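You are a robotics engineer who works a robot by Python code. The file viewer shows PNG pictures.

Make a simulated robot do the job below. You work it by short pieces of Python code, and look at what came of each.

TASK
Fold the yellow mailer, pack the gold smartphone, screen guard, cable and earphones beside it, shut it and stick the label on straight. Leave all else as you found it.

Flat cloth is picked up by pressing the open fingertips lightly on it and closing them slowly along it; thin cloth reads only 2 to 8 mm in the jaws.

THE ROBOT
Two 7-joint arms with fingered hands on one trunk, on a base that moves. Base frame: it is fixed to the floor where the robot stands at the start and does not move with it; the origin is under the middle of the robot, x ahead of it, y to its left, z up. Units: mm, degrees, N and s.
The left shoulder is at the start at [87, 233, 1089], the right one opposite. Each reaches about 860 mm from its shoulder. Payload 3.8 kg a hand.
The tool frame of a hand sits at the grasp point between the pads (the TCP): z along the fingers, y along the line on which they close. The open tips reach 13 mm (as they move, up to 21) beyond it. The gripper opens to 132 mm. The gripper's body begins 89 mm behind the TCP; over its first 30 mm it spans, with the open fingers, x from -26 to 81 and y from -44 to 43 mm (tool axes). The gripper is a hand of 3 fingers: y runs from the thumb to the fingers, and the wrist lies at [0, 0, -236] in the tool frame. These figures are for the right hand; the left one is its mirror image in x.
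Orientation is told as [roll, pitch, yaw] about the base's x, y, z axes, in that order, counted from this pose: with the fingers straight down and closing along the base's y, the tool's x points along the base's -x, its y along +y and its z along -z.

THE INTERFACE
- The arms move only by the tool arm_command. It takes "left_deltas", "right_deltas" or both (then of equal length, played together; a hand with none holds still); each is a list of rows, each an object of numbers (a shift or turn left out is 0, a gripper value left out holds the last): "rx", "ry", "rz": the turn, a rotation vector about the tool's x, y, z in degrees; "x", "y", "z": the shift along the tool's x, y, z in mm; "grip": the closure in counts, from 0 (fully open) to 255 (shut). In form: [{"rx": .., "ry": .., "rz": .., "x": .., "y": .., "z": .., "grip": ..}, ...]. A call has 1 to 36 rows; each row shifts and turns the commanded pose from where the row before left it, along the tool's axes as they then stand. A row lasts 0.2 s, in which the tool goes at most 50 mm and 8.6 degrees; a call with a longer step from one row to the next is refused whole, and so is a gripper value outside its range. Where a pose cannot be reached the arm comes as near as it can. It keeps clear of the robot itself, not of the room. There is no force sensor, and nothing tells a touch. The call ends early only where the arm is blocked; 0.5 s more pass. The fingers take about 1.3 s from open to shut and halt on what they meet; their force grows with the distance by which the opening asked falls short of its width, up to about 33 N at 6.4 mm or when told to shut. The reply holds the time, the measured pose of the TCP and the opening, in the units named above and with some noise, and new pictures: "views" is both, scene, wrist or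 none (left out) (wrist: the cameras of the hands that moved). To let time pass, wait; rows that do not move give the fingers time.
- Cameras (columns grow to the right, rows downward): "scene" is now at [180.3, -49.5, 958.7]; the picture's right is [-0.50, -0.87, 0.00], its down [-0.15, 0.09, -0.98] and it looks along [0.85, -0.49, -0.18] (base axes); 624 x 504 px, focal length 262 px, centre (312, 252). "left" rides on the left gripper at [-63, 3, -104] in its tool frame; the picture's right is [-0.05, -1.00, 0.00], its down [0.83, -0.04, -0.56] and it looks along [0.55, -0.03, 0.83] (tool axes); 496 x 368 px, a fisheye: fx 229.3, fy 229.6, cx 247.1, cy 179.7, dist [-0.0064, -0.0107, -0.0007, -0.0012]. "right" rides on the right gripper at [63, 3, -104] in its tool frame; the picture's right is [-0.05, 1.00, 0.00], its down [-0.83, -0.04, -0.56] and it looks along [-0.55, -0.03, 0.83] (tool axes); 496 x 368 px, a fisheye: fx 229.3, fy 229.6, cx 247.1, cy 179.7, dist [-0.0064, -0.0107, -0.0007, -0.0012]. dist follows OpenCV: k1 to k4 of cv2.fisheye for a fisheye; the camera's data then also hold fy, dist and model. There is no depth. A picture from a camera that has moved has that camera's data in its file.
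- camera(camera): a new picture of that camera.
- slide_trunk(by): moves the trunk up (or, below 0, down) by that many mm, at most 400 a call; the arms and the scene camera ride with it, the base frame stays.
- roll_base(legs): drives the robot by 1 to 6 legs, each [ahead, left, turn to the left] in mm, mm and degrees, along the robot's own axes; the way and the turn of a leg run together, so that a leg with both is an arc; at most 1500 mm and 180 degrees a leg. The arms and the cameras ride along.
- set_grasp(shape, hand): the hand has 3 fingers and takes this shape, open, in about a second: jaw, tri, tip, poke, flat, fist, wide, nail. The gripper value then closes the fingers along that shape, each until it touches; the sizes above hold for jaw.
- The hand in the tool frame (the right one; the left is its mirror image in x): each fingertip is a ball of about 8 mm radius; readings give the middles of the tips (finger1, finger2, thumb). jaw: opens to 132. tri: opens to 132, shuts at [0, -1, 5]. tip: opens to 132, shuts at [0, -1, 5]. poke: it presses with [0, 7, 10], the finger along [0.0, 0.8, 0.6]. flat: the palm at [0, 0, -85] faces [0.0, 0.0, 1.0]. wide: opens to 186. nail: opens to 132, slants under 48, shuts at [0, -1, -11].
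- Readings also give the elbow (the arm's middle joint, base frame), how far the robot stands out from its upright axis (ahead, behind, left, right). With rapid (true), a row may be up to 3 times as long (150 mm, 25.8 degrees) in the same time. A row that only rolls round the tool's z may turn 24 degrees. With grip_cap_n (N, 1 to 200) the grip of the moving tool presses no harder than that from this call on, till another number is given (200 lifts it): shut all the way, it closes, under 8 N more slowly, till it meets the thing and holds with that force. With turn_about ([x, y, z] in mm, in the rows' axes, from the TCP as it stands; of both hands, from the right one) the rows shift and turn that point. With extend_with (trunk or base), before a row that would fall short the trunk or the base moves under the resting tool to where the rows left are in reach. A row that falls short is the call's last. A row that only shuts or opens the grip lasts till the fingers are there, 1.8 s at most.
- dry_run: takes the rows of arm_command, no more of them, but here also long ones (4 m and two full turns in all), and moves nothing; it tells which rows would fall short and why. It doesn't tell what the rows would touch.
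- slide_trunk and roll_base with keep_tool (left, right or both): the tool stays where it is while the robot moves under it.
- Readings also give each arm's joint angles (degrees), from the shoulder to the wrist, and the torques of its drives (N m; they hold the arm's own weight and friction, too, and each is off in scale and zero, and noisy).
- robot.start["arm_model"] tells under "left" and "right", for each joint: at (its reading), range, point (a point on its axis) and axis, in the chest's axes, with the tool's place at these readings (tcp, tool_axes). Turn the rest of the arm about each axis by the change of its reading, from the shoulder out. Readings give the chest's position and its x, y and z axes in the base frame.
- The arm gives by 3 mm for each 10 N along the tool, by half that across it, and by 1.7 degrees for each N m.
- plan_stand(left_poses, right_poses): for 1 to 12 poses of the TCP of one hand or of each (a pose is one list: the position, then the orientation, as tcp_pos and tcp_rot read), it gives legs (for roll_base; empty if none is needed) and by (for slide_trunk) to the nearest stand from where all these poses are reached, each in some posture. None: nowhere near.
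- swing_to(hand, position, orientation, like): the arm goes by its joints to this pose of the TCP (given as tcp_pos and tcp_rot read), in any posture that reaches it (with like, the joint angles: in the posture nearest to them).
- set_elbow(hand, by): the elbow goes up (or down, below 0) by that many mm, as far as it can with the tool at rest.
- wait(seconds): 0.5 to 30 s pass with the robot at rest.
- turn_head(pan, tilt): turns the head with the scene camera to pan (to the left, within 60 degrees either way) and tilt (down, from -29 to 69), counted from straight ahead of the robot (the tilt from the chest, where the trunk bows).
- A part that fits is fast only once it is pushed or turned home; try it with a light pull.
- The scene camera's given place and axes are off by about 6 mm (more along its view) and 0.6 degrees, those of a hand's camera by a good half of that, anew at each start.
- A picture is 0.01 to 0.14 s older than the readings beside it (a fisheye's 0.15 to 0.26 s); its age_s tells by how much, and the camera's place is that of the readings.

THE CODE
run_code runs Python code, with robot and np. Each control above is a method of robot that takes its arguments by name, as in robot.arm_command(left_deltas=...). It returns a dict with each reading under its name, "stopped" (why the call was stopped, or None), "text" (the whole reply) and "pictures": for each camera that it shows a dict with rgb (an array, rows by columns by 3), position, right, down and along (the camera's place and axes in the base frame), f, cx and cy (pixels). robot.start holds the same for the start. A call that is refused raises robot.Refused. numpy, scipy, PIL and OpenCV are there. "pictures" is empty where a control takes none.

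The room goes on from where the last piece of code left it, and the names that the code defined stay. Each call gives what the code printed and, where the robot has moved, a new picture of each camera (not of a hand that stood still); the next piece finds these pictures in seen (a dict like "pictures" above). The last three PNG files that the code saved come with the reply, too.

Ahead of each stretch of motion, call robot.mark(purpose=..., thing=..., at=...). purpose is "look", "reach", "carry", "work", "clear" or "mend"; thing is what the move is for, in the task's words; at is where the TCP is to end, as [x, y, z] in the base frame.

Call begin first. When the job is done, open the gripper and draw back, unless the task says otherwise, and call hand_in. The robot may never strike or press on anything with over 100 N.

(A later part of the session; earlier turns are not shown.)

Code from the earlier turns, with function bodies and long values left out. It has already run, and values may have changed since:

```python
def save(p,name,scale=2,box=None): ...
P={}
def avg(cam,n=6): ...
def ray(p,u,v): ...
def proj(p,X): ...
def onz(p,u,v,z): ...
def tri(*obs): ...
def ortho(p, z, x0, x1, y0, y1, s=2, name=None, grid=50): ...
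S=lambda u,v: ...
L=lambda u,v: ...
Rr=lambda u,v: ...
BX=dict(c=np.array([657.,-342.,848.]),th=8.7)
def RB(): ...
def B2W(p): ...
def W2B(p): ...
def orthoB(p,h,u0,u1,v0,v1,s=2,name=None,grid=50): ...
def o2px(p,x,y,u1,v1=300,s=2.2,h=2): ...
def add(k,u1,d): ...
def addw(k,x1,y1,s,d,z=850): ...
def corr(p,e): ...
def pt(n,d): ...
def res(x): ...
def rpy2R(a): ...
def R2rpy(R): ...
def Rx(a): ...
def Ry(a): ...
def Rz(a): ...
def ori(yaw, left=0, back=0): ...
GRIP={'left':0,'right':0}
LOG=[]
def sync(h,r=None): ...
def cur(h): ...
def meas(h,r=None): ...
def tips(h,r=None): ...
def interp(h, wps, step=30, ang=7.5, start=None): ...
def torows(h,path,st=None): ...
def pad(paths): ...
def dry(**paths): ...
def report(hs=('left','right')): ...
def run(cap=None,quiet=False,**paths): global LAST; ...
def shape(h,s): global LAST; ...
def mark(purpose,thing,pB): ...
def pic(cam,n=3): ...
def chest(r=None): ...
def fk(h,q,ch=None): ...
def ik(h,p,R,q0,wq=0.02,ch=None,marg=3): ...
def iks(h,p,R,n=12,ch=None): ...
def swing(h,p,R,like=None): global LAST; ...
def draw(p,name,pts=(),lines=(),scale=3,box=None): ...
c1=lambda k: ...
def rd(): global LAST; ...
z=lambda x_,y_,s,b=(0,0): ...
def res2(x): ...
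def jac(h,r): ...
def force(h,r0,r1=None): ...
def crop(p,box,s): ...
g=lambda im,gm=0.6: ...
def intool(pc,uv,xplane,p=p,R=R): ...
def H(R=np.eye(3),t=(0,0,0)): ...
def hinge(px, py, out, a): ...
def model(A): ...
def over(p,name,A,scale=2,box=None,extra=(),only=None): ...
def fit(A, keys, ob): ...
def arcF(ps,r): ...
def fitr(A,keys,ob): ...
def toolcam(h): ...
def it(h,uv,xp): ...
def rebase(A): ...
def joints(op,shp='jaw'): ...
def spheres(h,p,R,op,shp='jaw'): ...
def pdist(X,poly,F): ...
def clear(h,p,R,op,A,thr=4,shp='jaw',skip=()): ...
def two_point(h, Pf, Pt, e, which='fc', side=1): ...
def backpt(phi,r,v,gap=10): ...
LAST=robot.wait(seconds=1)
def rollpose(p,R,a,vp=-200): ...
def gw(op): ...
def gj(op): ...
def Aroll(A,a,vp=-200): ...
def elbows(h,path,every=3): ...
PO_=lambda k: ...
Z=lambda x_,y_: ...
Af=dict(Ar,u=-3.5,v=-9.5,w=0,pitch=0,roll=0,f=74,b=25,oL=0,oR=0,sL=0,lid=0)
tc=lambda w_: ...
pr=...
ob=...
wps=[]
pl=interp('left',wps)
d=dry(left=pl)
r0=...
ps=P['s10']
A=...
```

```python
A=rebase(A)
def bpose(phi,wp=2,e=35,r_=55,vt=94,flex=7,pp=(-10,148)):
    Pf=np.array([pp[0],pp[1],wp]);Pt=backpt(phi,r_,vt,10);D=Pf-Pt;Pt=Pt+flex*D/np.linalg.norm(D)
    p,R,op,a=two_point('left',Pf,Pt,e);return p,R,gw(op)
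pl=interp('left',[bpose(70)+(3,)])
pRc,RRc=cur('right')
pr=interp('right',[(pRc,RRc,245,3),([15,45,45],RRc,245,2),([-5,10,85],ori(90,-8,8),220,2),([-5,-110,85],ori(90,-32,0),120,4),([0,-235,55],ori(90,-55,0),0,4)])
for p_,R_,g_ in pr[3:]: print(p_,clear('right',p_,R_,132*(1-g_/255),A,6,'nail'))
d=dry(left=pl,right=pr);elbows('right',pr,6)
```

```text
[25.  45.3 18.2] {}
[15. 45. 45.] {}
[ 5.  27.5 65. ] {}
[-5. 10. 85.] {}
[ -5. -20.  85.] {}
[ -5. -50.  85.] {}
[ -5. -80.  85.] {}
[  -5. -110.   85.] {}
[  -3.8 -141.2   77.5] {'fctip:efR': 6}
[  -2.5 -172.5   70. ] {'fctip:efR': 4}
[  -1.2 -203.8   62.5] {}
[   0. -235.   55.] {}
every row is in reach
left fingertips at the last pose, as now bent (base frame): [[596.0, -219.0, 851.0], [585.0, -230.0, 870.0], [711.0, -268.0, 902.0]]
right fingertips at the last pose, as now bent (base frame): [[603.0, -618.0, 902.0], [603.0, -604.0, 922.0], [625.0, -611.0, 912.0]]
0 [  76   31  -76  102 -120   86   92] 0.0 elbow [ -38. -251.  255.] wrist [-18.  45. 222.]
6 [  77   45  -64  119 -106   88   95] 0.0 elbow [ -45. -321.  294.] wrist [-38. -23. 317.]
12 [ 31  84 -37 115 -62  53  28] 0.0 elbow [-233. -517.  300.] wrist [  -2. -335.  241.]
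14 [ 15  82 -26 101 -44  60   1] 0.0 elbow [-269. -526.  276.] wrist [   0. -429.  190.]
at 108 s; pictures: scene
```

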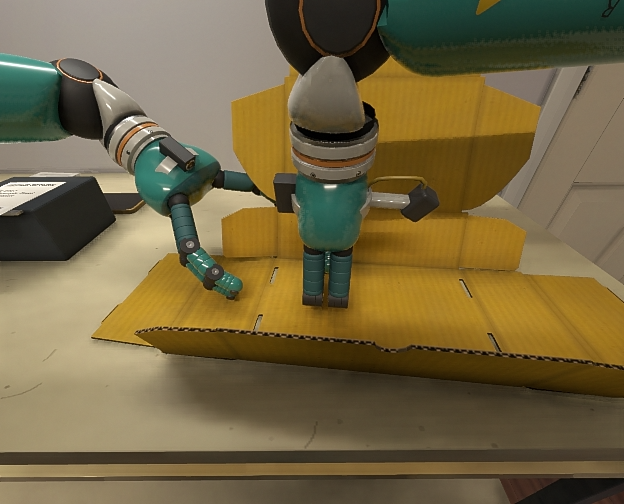

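```python
pr=interp('right',[(pRc,RRc,245,3),([15,45,45],RRc,245,2),([-5,10,85],ori(90,-8,8),220,2),([-5,-110,85],ori(90,-32,0),150,4),([0,-235,55],ori(90,-55,0),90,4)])
pl=interp('left',[bpose(70)+(3,),bpose(70)+(8,),bpose(80)+(2,),bpose(92)+(3,),bpose(100)+(4,)])
mark('work','crease the back wall of the yellow mailer',pl[-1][0]);r0=LAST
run(left=pl,right=pr);print(force('left',r0),LAST['left_fingertips'])
P['s10']=pic('scene');P['l10']=pic('left');A.update(b=98,ebL=15)
over(P['s10'],'a.png',A,2.4,(0,0,624,404));over(P['l10'],'b.png',A,3)
```

```text
left at [ 28.5 123.4  42.2] err [ 3.  -0.9  6.9] rot [-0.8 -0.2  0.6] w 82.6 q [ 55  49 -54  86 -59  64 -19] 
   tips [[1.0, 141.9, 12.1], [-21.2, 136.3, 25.3], [74.2, 95.9, 65.0]]
right at [   2.7 -236.1   55.8] err [ 2.7 -1.1  0.8] rot [ 0.2 -0.5 -0.1] w 84.5 q [ 18  84 -31 101 -40  58  -2] 
   tips [[-47.7, -238.1, 42.6], [-46.8, -224.5, 62.0], [53.4, -232.1, 54.1]]
[ 3.1 -3.3 13. ] [[-12.5, 42.7, 5.4], [12.1, 52.4, 5.5], [0.2, -57.9, 3.6]]
at 113 s; pictures: scene, right, left, a.png, b.png
```

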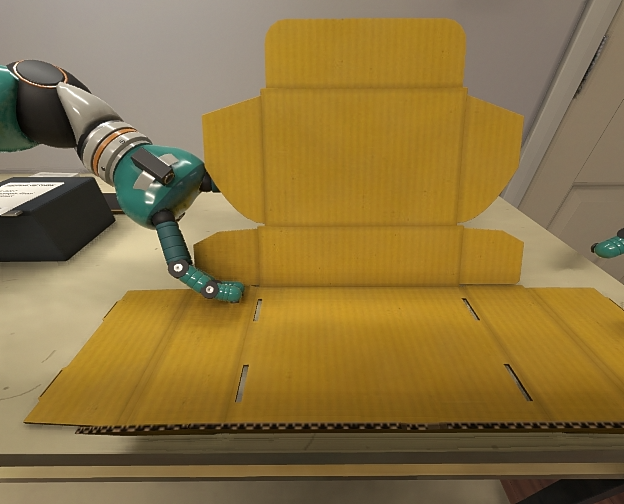

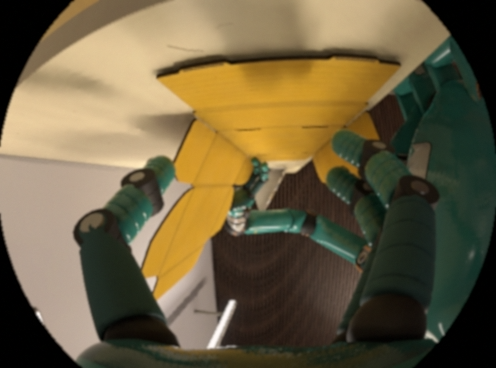

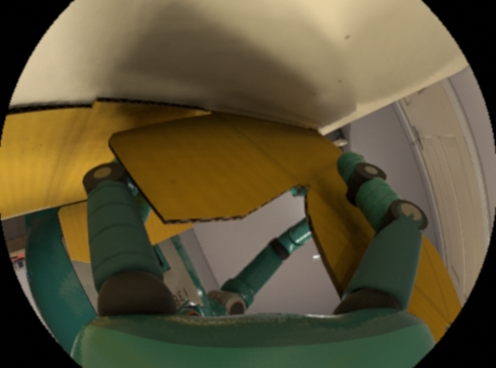

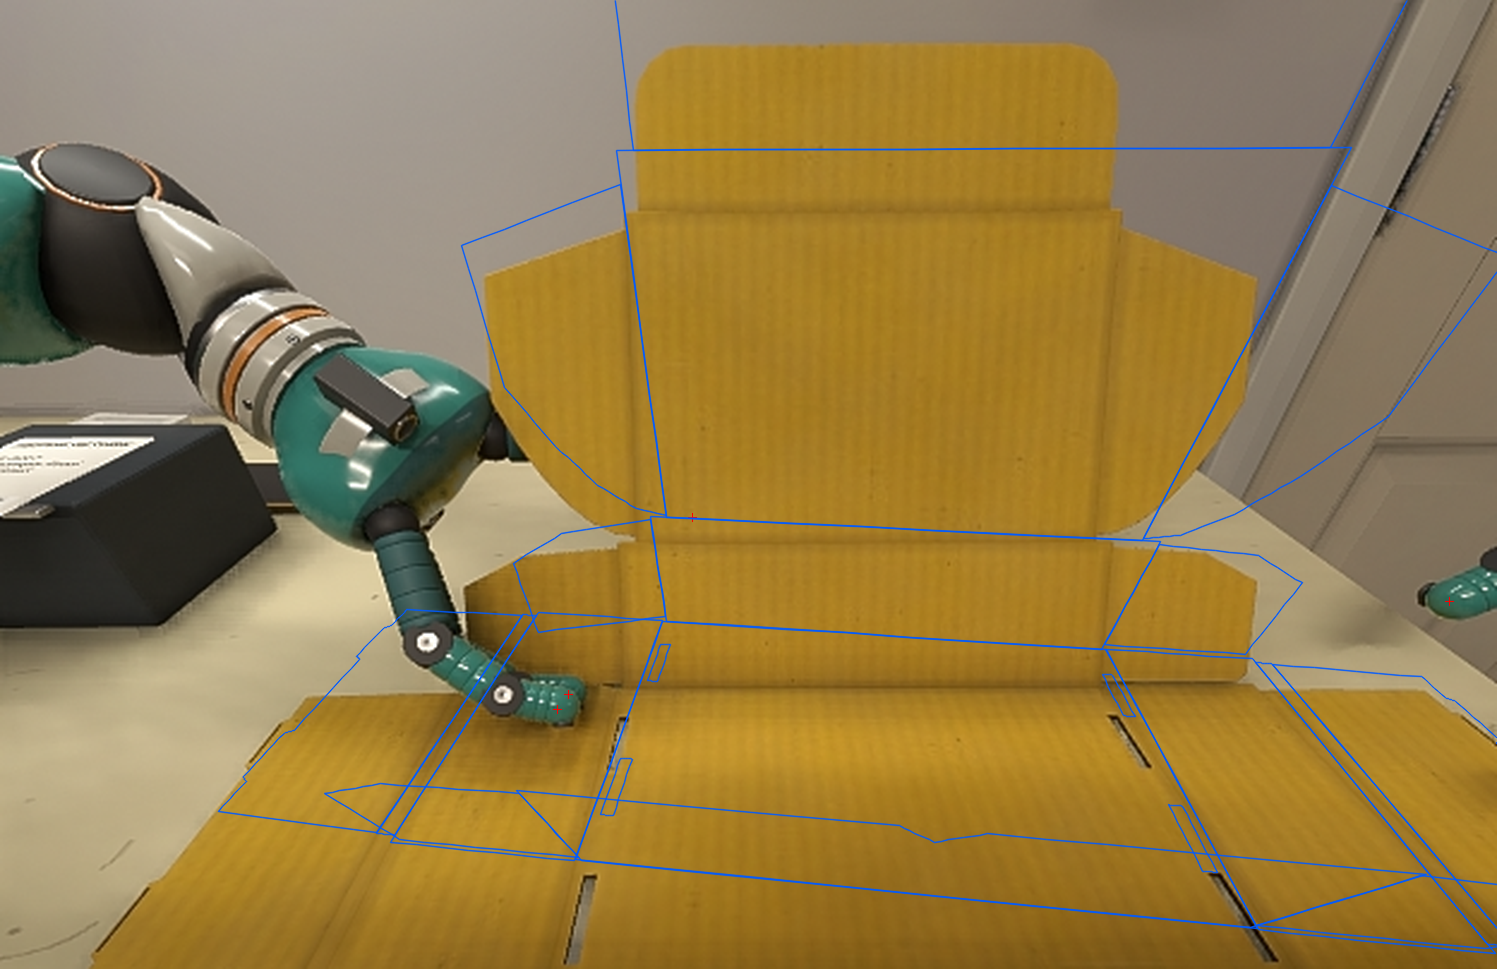

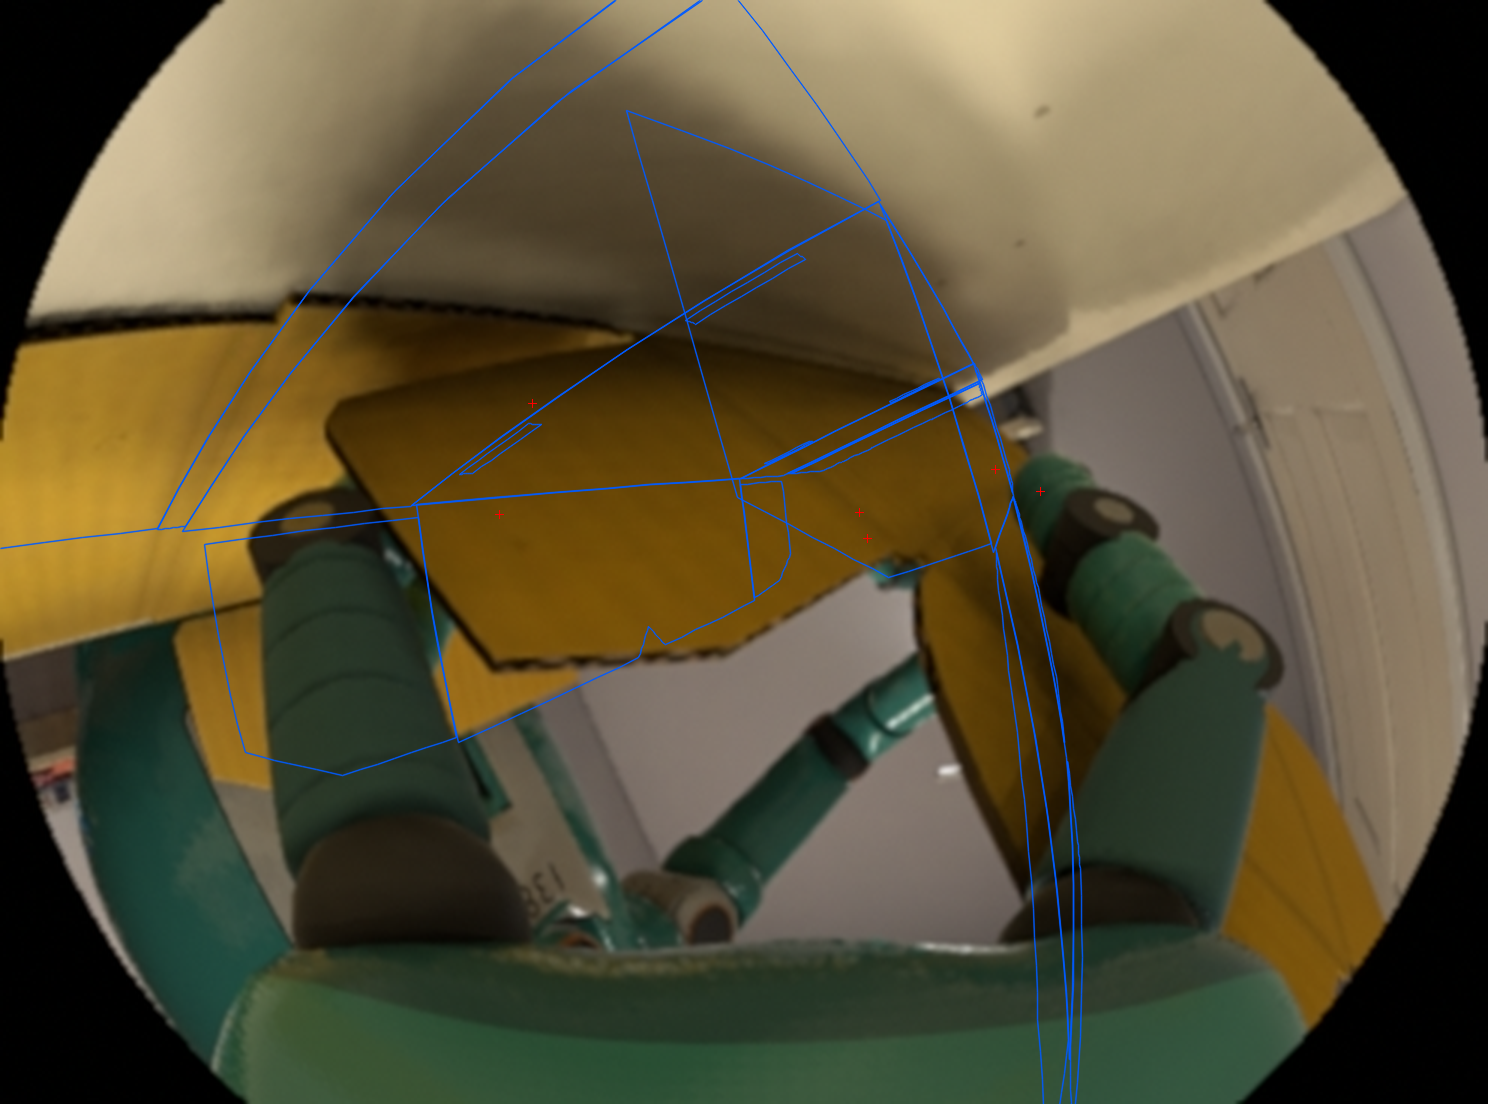

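```python
ps=P['s10'];Z1=lambda x_,y_:np.array([x_,y_],float)
ob=[(ps,'iL',(66.7,66.4),Z1(24,423)),(ps,'iL',(66.7,-66.4),Z(306,697)),(ps,'base',(38,109.7),Z(617,743)),(ps,'base',(38,-109.7),Z(1130,741)),(ps,'base',(-24,109.7),Z(589,876)),(ps,'base',(-24,-109.7),Z(1216,874)),(ps,'iR',(66.7,66.4),Z(1425,690)),(ps,'ebR',(67.5,51),Z(1256,583)),(ps,'dR',(60,113),Z(1256,278)),(ps,'dL',(60,-113),Z(486,277)),(ps,'b',(69.7,-113.3),Z(1113,542)),(ps,'b',(69.7,113.3),Z(618,542)),(ps,'ebL',(67.5,-51),Z(464,589)),(P['l10'],'ebL',(67.5,-51),z(495,668,3)),(ps,'efL',(67.5,51),Z1(76,431)),(ps,'lid',(140,-105.5),Z(1122,209)),(ps,'lid',(140,105.5),Z(626,212))]
A=fit(dict(A,u=-50,th=6,b=55),['u','v','th','b','lid','f','ebL','ebR','dL','dR'],ob)
over(ps,'a.png',A,2.4);P['r10']=pic('right');over(P['r10'],'b.png',A,3)
A=rebase(A);print(BX,tips('left'),tips('right'));print([W2B(onz(ps,u_,v_,849.3)) for u_,v_ in[(20,453.5),(600,451.5)]],W2B(ps['position']))
```

```text
{'u': -41.8, 'v': 0.8, 'th': 6.4, 'b': 63.3, 'lid': -0.9, 'f': 69.8, 'ebL': 16.4, 'ebR': -0.2, 'dL': 2.9, 'dR': -0.2} res [-1.1 -0.5  1.   0.6  1.5  0.2 -0.6  0.   1.2  0.9 -0.3  0.5 -2.4  1.5  0.1 -1.2 -0.2 -0.4  0.1 -0.1  0.6 -0.7  0.4  0.1 -1.  -0.   0.3 -0.  -0.4 -0.1  0.1
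  0.3  0.1 -0.3]
{'c': array([ 566.4, -366.1,  849.3]), 'th': np.float64(7.457540909023219)} [[ 58.4 135.4  12.1]
 [ 35.7 132.3  25.3]
 [126.   81.5  65. ]] [[ -32.7 -236.8   42.6]
 [ -30.3 -223.3   62. ]
 [  68.5 -242.1   54.1]]
[array([-84.1, 247.7,   0. ]), array([ -84.7, -136.1,    0. ])] [-147.    54.3  209.1]
at 113 s; pictures: a.png, b.png
```

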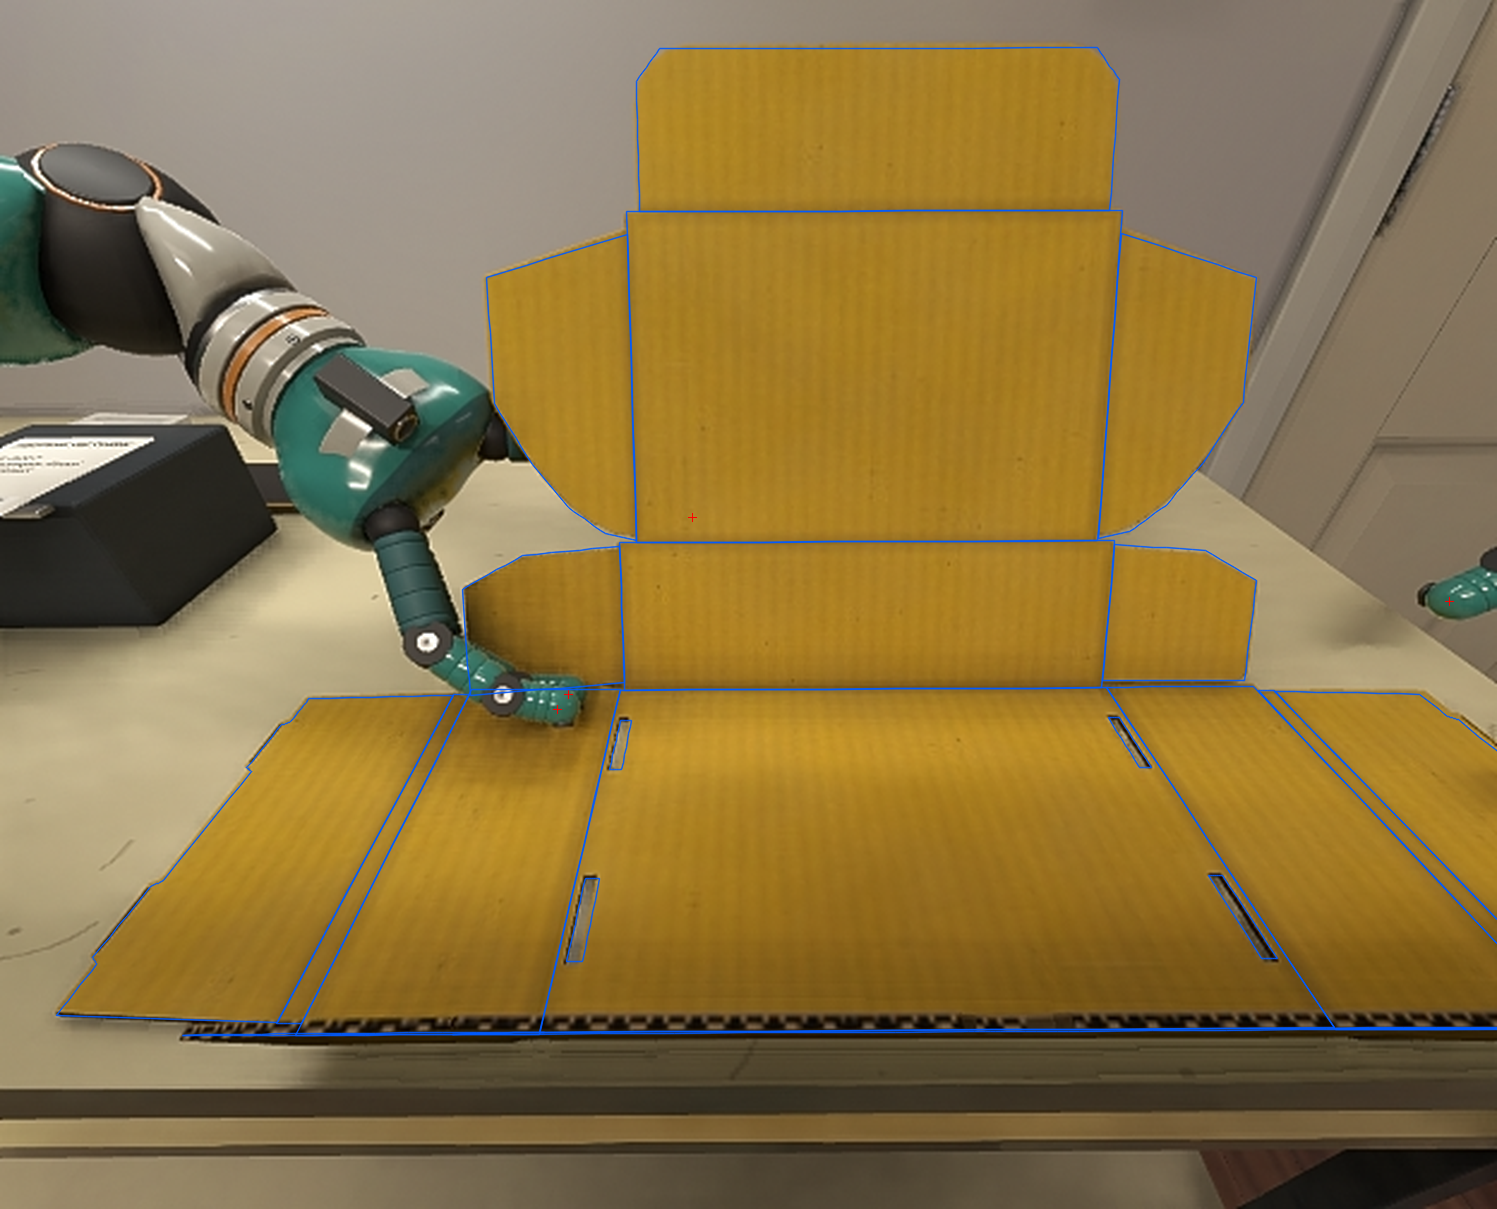

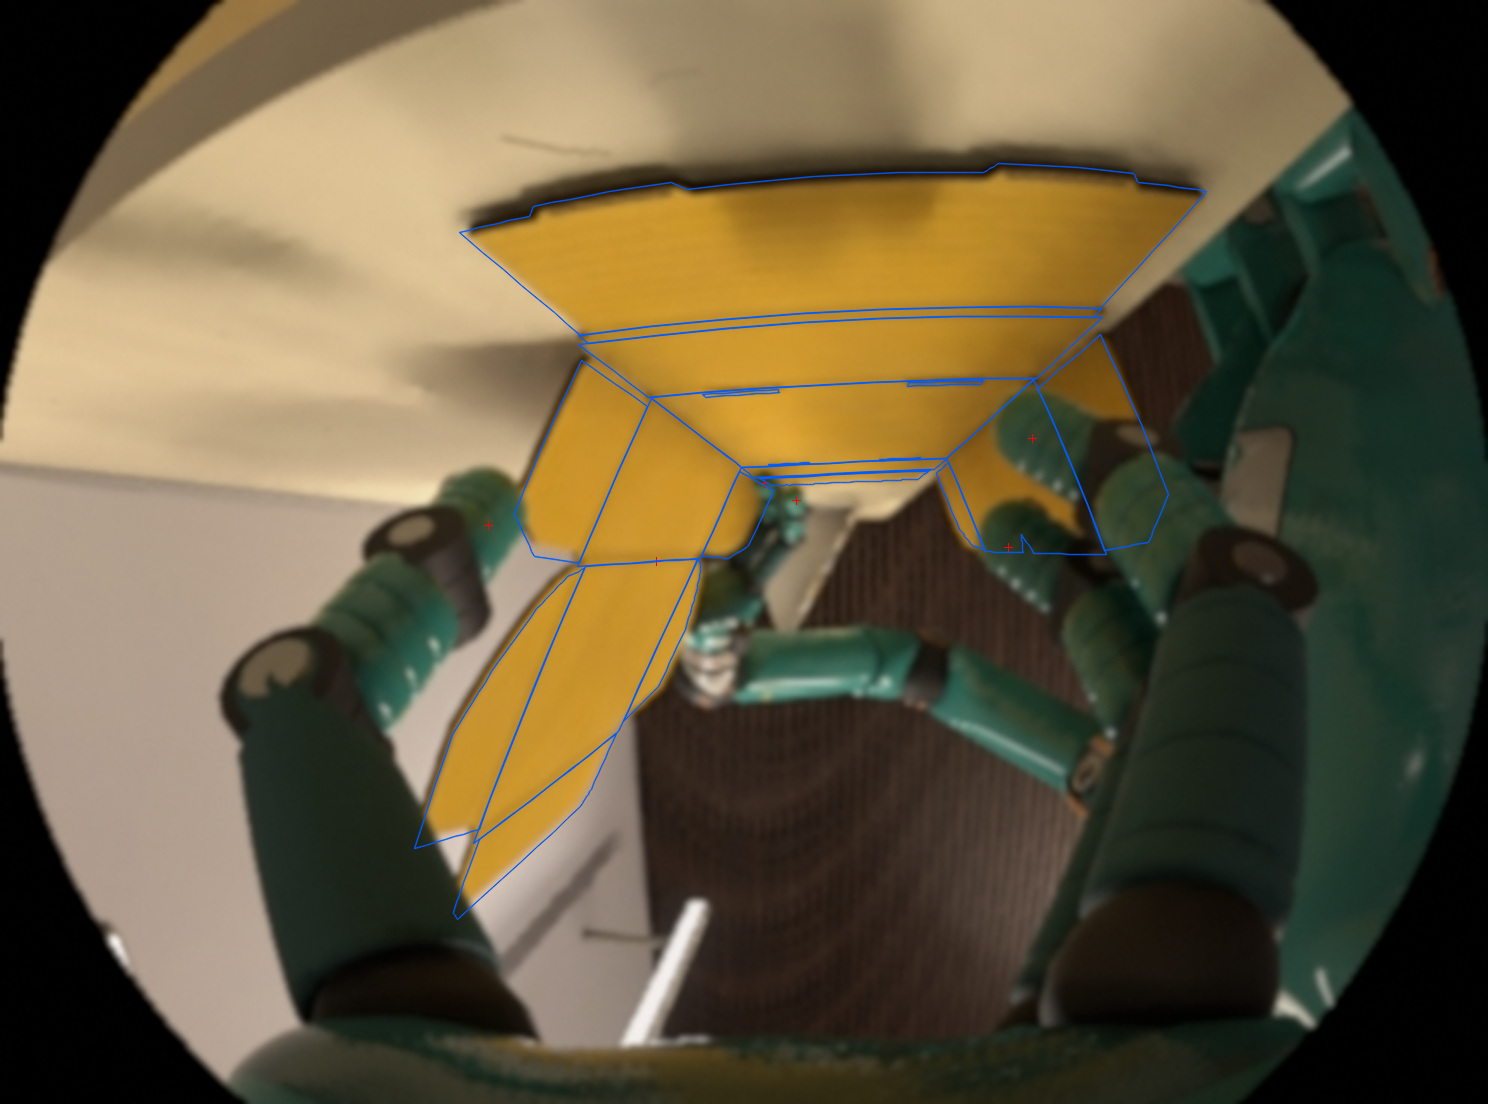

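```python
p,R=meas('left')
print('thumb',{k:v for k,v in clear('left',p,R,100,A,12).items() if k.startswith(('th','palm','cam','block'))})
print('finger',{k:v for k,v in clear('left',p,R,70,A,8).items() if k.startswith('fc')})
over(P['l10'],'a.png',A,3)
for r_ in LOG[-3:]: print(r_['t'],r_['left_joint torques'])
```

```text
thumb {'thtip:lid': 11, 'thL0:lid': 10, 'thL1:lid': 7, 'thL2:lid': 11, 'thL1:dL': 6, 'thL2:dL': -5, 'palm:dL': -3}
finger {'fctip:ebL': 2, 'fcL0:ebL': 0, 'fcL1:ebL': -4, 'fcL2:ebL': 1, 'fctip:oL': 2, 'fcL0:oL': 4, 'fcL1:oL': 7, 'fctip:table': 4, 'fcL0:table': 6}
105.4 [18.38, 5.3, 7.23, 3.58, 1.26, 0.08, -0.48]
108.3 [16.82, 5.88, 7.21, 2.56, 1.17, 0.07, -0.28]
112.9 [9.15, 8.15, 1.53, 1.72, -1.14, 1.27, -0.38]
at 113 s; pictures: a.png
```

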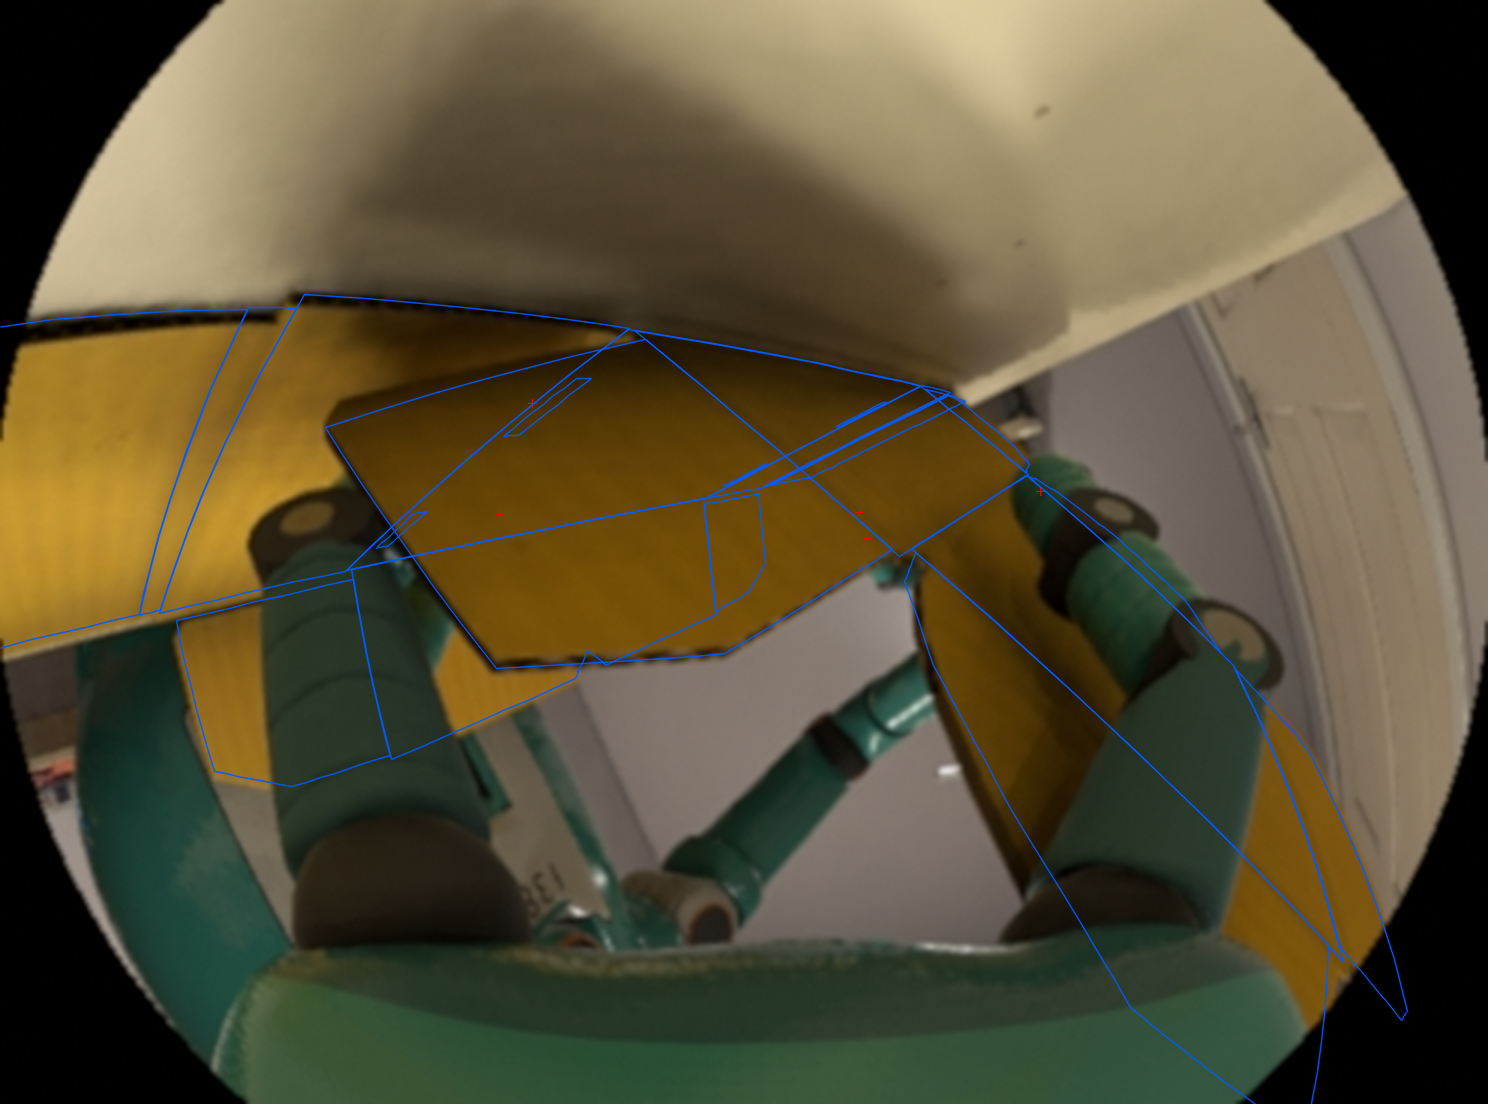

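```python
print('table right edge',[W2B(onz(ps,*Z(a,b),849.3)) for a,b in[(1200,472),(1497,695)]],W2B(onz(P['r10'],*z(150,130,3),849.3)))
Rpin=ori(90,-12,8);tc=lambda u_,v_,w_,R=Rpin:np.array([u_,v_,w_])+12*R[:,2]
pr=interp('right',[([10,-130,95],ori(90,-35,0),200,4),(tc(5,-10,70),Rpin,245,4),(tc(5,10,25),Rpin,245,2),(tc(5,10,3),Rpin,245,3)])
for p_,R_,g_ in pr: print(p_,clear('right',p_,R_,132*(1-g_/255),A,8,'nail'))
d=dry(right=pr)
def earpt(A,k,x_,y_,gap=10):
    F=model(A)[1][k];s=1 if k in('efL','ebR') else -1
    return (F@[x_,s*y_,-gap,1])[:3]
for al in(0,22,45,70,90,115,135):
    print(al,earpt(dict(A,efL=al,f=76),'efL',50,33),earpt(dict(A,ebL=al,b=50),'ebL',50,33))
```

```text
table right edge [array([ 321.1, -307.1,    0. ]), array([  67.3, -298.9,    0. ])] [  89.5 -317.3    0. ]
[  13.8 -211.7   65. ] {}
[  12.5 -184.5   75. ] {}
[  11.3 -157.2   85. ] {}
[  10. -130.   95.] {}
[  9.2 -99.4  85.8] {}
[  8.3 -68.8  76.7] {}
[  7.5 -38.1  67.5] {}
[ 6.7 -7.5 58.4] {}
[ 6.7  2.5 35.9] {}
[ 6.7 12.5 13.4] {}
[ 6.7 12.5  6. ] {'fctip:base': 4, 'fcL0:base': 4, 'fcL1:base': 6, 'fctip:table': 6, 'fcL0:table': 6, 'fcL1:table': 8}
[ 6.7 12.5 -1.3] {'fctip:base': -4, 'fcL0:base': -3, 'fcL1:base': -2, 'fbtip:base': 1, 'fbL0:base': 2, 'fbL1:base': 3, 'thtip:base': 2, 'thL0:base': 4, 'fctip:table': -2, 'fcL0:table': -1, 'fcL1:table': 0, 'fbtip:table': 3, 'fbL0:table': 4, 'fbL1:table': 5, 'thtip:table': 4, 'thL0:table': 6}
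[ 6.7 12.5 -8.6] {'fctip:base': -7, 'fcL0:base': -10, 'fcL1:base': -9, 'fbtip:base': -6, 'fbL0:base': -5, 'fbL1:base': -4, 'thtip:base': -6, 'thL0:base': -3, 'thL1:base': 2, 'fctip:table': -9, 'fcL0:table': -8, 'fcL1:table': -7, 'fbtip:table': -4, 'fbL0:table': -3, 'fbL1:table': -2, 'thtip:table': -4, 'thL0:table': -1, 'thL1:table': 4}
every row is in reach
right fingertips at the last pose, as now bent (base frame): [[525.0, -369.0, 827.0], [523.0, -346.0, 832.0], [624.0, -347.0, 845.0]]
0 [-89.2 163.3  31.6] [100.4 163.3  20.9]
22 [-70.3 163.4  36.3] [ 85.5 163.4  33.4]
45 [-52.  155.7  40.9] [ 71.  155.7  45.5]
70 [-37.2 139.8  44.6] [ 59.3 139.8  55.3]
90 [-31.  123.3  46.1] [ 54.4 123.3  59.4]
115 [-31.4 101.2  46. ] [ 54.8 101.2  59.1]
135 [-38.3  85.   44.3] [60.2 85.  54.6]
at 113 s; pictures: scene
```

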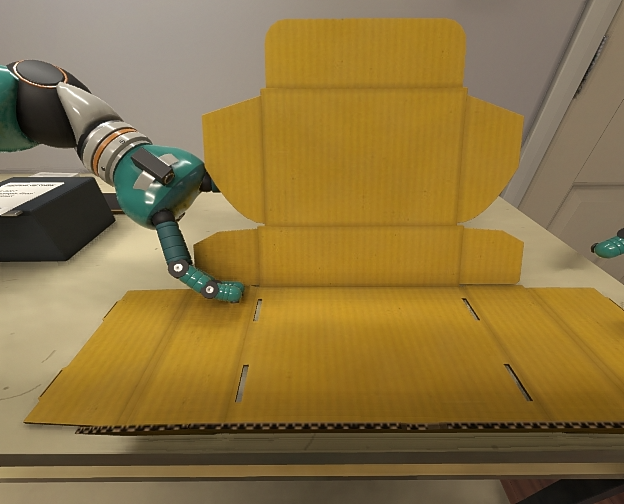

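```python
mark('mend','pin the base of the yellow mailer',pr[-1][0]);r0=LAST
run(right=pr);print(force('right',r0))
s3=c1('s3');s2=c1('s2')
DW=[onz(s3,66,260,849.3),onz(s3,115,220,849.3),onz(s2,340,320,849.3),onz(s2,408,327,849.3)]
print(W2B(DW));print('top',W2B(tri((s3,95,177),(s2,404,268))[0]),W2B(tri((s3,23,209.5),(s2,411,288))[0]))
save(P['s3'],'a.png',8,(0,160,160,270));save(P['s2'],'b.png',10,(325,255,425,335))
```

```text
right at [ 6.7 13.   0.7] err [0.  0.6 9.3] rot [-0.1  0.1  0.1] w 6.2 q [  64   44  -69  122 -119   80   89] 
   tips [[-2.2, -1.9, 12.6], [-5.5, 23.8, 12.8], [17.0, 10.8, 14.4]]
[-6.3 -8.2 18.8]
[[125.6 375.7   0. ]
 [232.9 376.6   0. ]
 [121.7 485.6   0. ]
 [123.5 367.6   0. ]]
top [227.3 369.5  73.9] [114.1 371.   77.5]
at 116 s; pictures: scene, right, left, a.png, b.png
```

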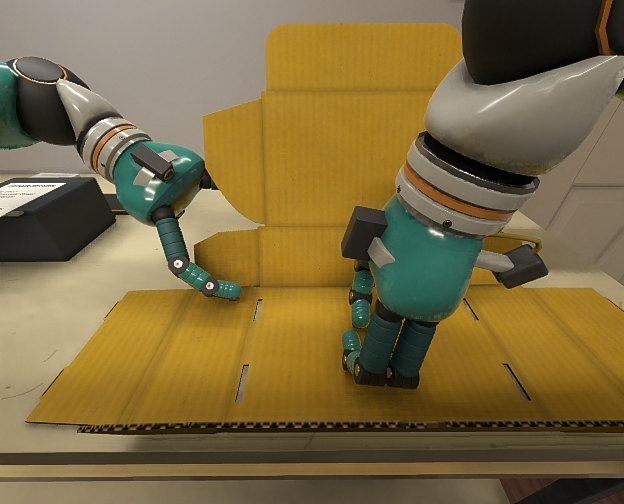

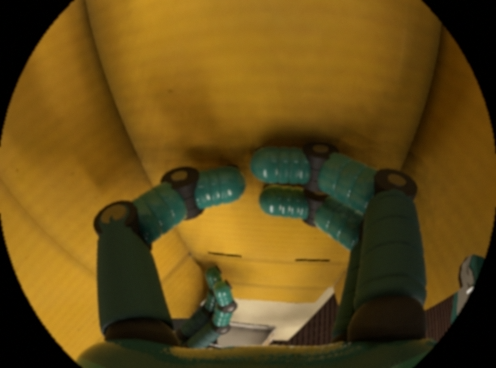

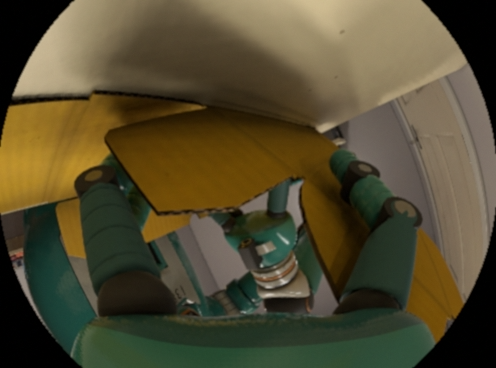

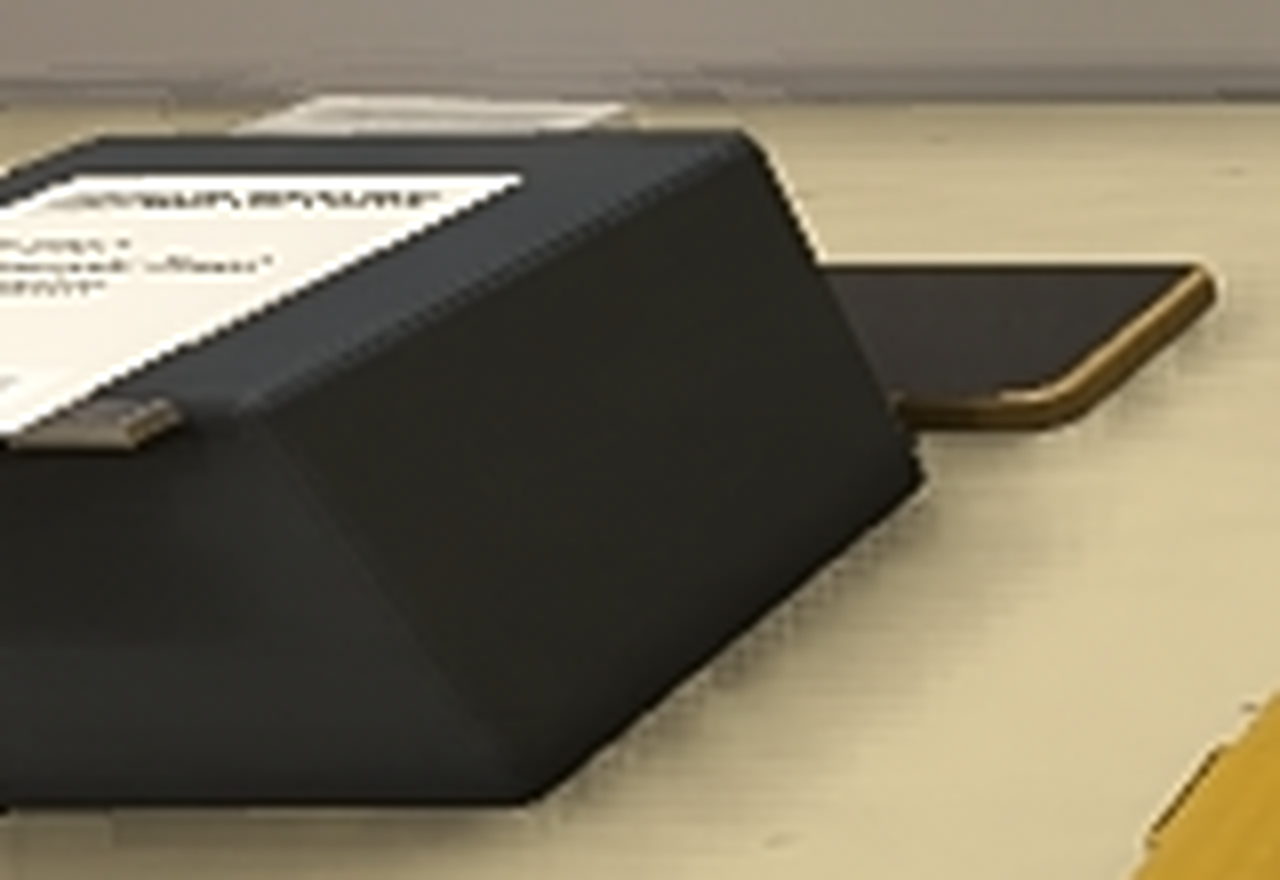

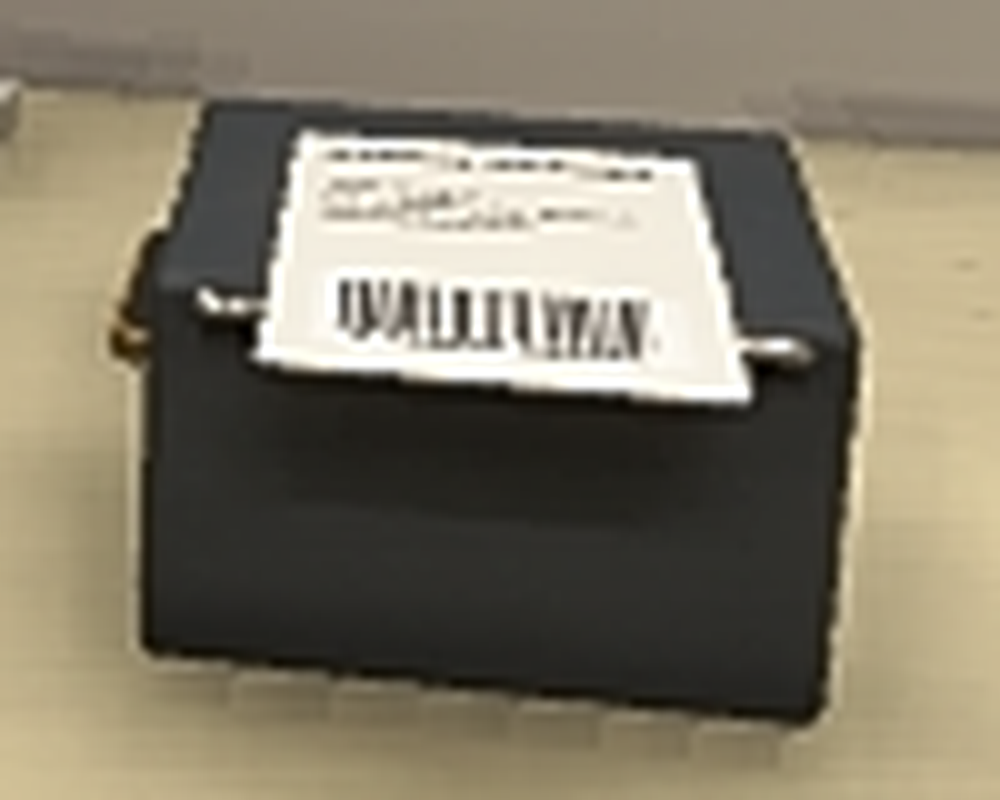

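```python
OBS={'disp':(B2W([178,429,37]),RB().copy(),np.array([55,58,39.])),'label':(B2W([110,429,75]),RB().copy(),np.array([18,40,3.]))}
def obsclear(h,p,R,op,thr=15,shp='jaw'):
    nm,X,r=spheres(h,np.array(p,float),R,op,shp);Xw=B2W(X);out={}
    for k,(c,Ro,hs) in OBS.items():
        d=np.linalg.norm(np.maximum(np.abs((Xw-c)@Ro)-hs,0),axis=1)-r
        for i in np.where(d<thr)[0]: out[nm[i]+':'+k]=round(min(out.get(nm[i]+':'+k,99),d[i]))
    return out
def tp(h,Pf,Pt,e,n,which='mid',wide=True):
    p,R,op,a=two_point(h,Pf,Pt,e,which,1 if h=='left' else -1);return (p,R,gw(op) if wide else gj(op),n)
wl=[tp('left',[45,160,32],[132,112,48],35,3),tp('left',[10,205,40],[120,160,35],34,3),tp('left',[-70,215,38],[106,178,28],33,4),tp('left',[-99,198,33],[100,172,28],33,3)]
pl=interp('left',wl)
for p_,R_,g_ in pl:
    op=186*(1-g_/255)
    for phi in range(40,70,2):
        c=clear('left',p_,R_,op,dict(A,b=phi,ebL=22),0)
        if not any(k.split(':')[1] in('lid','dL','b') for k in c): break
    print(p_,round(op),phi,clear('left',p_,R_,op,dict(A,b=phi,ebL=22),3),obsclear('left',p_,R_,op))
d=dry(left=pl)
```

```text
[ 83.9 123.4  37.8] 85 62 {'fctip:ebL': 3, 'fcL0:ebL': -3, 'fcL1:ebL': -7, 'fctip:oL': -1, 'fcL0:oL': 1, 'palm:dL': 2, 'fctip:table': 1} {}
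[ 87.  131.6  40.3] 85 56 {'fctip:ebL': 1, 'fcL0:ebL': -3, 'fcL1:ebL': -3, 'thL2:dL': 1} {}
[ 90.1 139.8  42.9] 85 52 {'fctip:ebL': 0, 'fcL0:ebL': -1, 'thL2:dL': 1} {}
[ 82.3 155.3  42. ] 103 48 {'thL1:dL': 3} {}
[ 74.5 170.8  41.2] 103 40 {} {}
[ 66.7 186.3  40.3] 103 40 {} {}
[ 54.2 187.7  37.7] 164 40 {} {}
[ 41.8 189.1  35.1] 164 40 {} {}
[ 29.3 190.5  32.5] 164 40 {} {}
[ 16.8 191.9  29.9] 164 40 {} {}
[ 10.9 186.1  27.8] 185 40 {} {}
[  4.9 180.3  25.7] 185 40 {} {}
[ -1.  174.6  23.6] 185 40 {} {}
every row is in reach
left fingertips at the last pose, as now bent (base frame): [[490.0, -190.0, 862.0], [492.0, -203.0, 882.0], [597.0, -197.0, 869.0]]
at 116 s; pictures: scene
```

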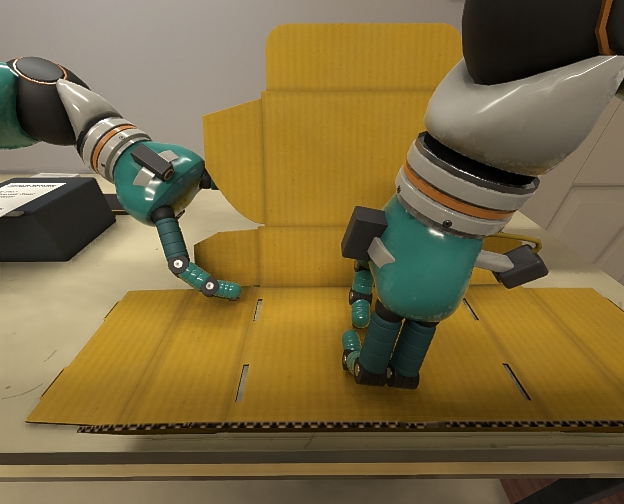

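```python
def ramp(h,path,mn=8,g0=None):
    # spread each change of grip over its segment, in steps of at least mn counts
    g=np.array([w[2] for w in path],float);g0=GRIP[h] if g0 is None else g0;out=g.copy();i=0;prev=g0
    while i<len(g):
        j=i
        while j+1<len(g) and g[j+1]==g[i]: j+=1
        n=min(j-i+1,max(1,int(abs(g[i]-prev)//mn)))
        for k in range(j-i+1): out[i+k]=prev+(g[i]-prev)*min(1,np.ceil((k+1)*n/(j-i+1))/n)
        prev=g[i];i=j+1
    return [(w[0],w[1],float(o)) for w,o in zip(path,out)]
pl=ramp('left',pl);print([round(w[2]) for w in pl])
mark('reach','left ears of the yellow mailer',pl[-1][0])
run(left=pl)
P['s10']=pic('scene');P['l10']=pic('left');A.update(b=47,ebL=22)
over(P['s10'],'a.png',A,2.4);over(P['l10'],'b.png',A,3)
```

```text
[139, 139, 139, 131, 122, 114, 93, 72, 51, 30, 21, 11, 2]
left at [ -1.1 174.8  24.2] err [-0.1  0.3  0.6] rot [ 0.1 -0.2  0.2] w 184.6 q [ 42  68 -56 109 -54  48  12] 
   tips [[-98.1, 203.8, 22.8], [-99.9, 191.1, 42.6], [100.9, 174.9, 30.7]]
at 119 s; pictures: scene, right, left, a.png, b.png
```

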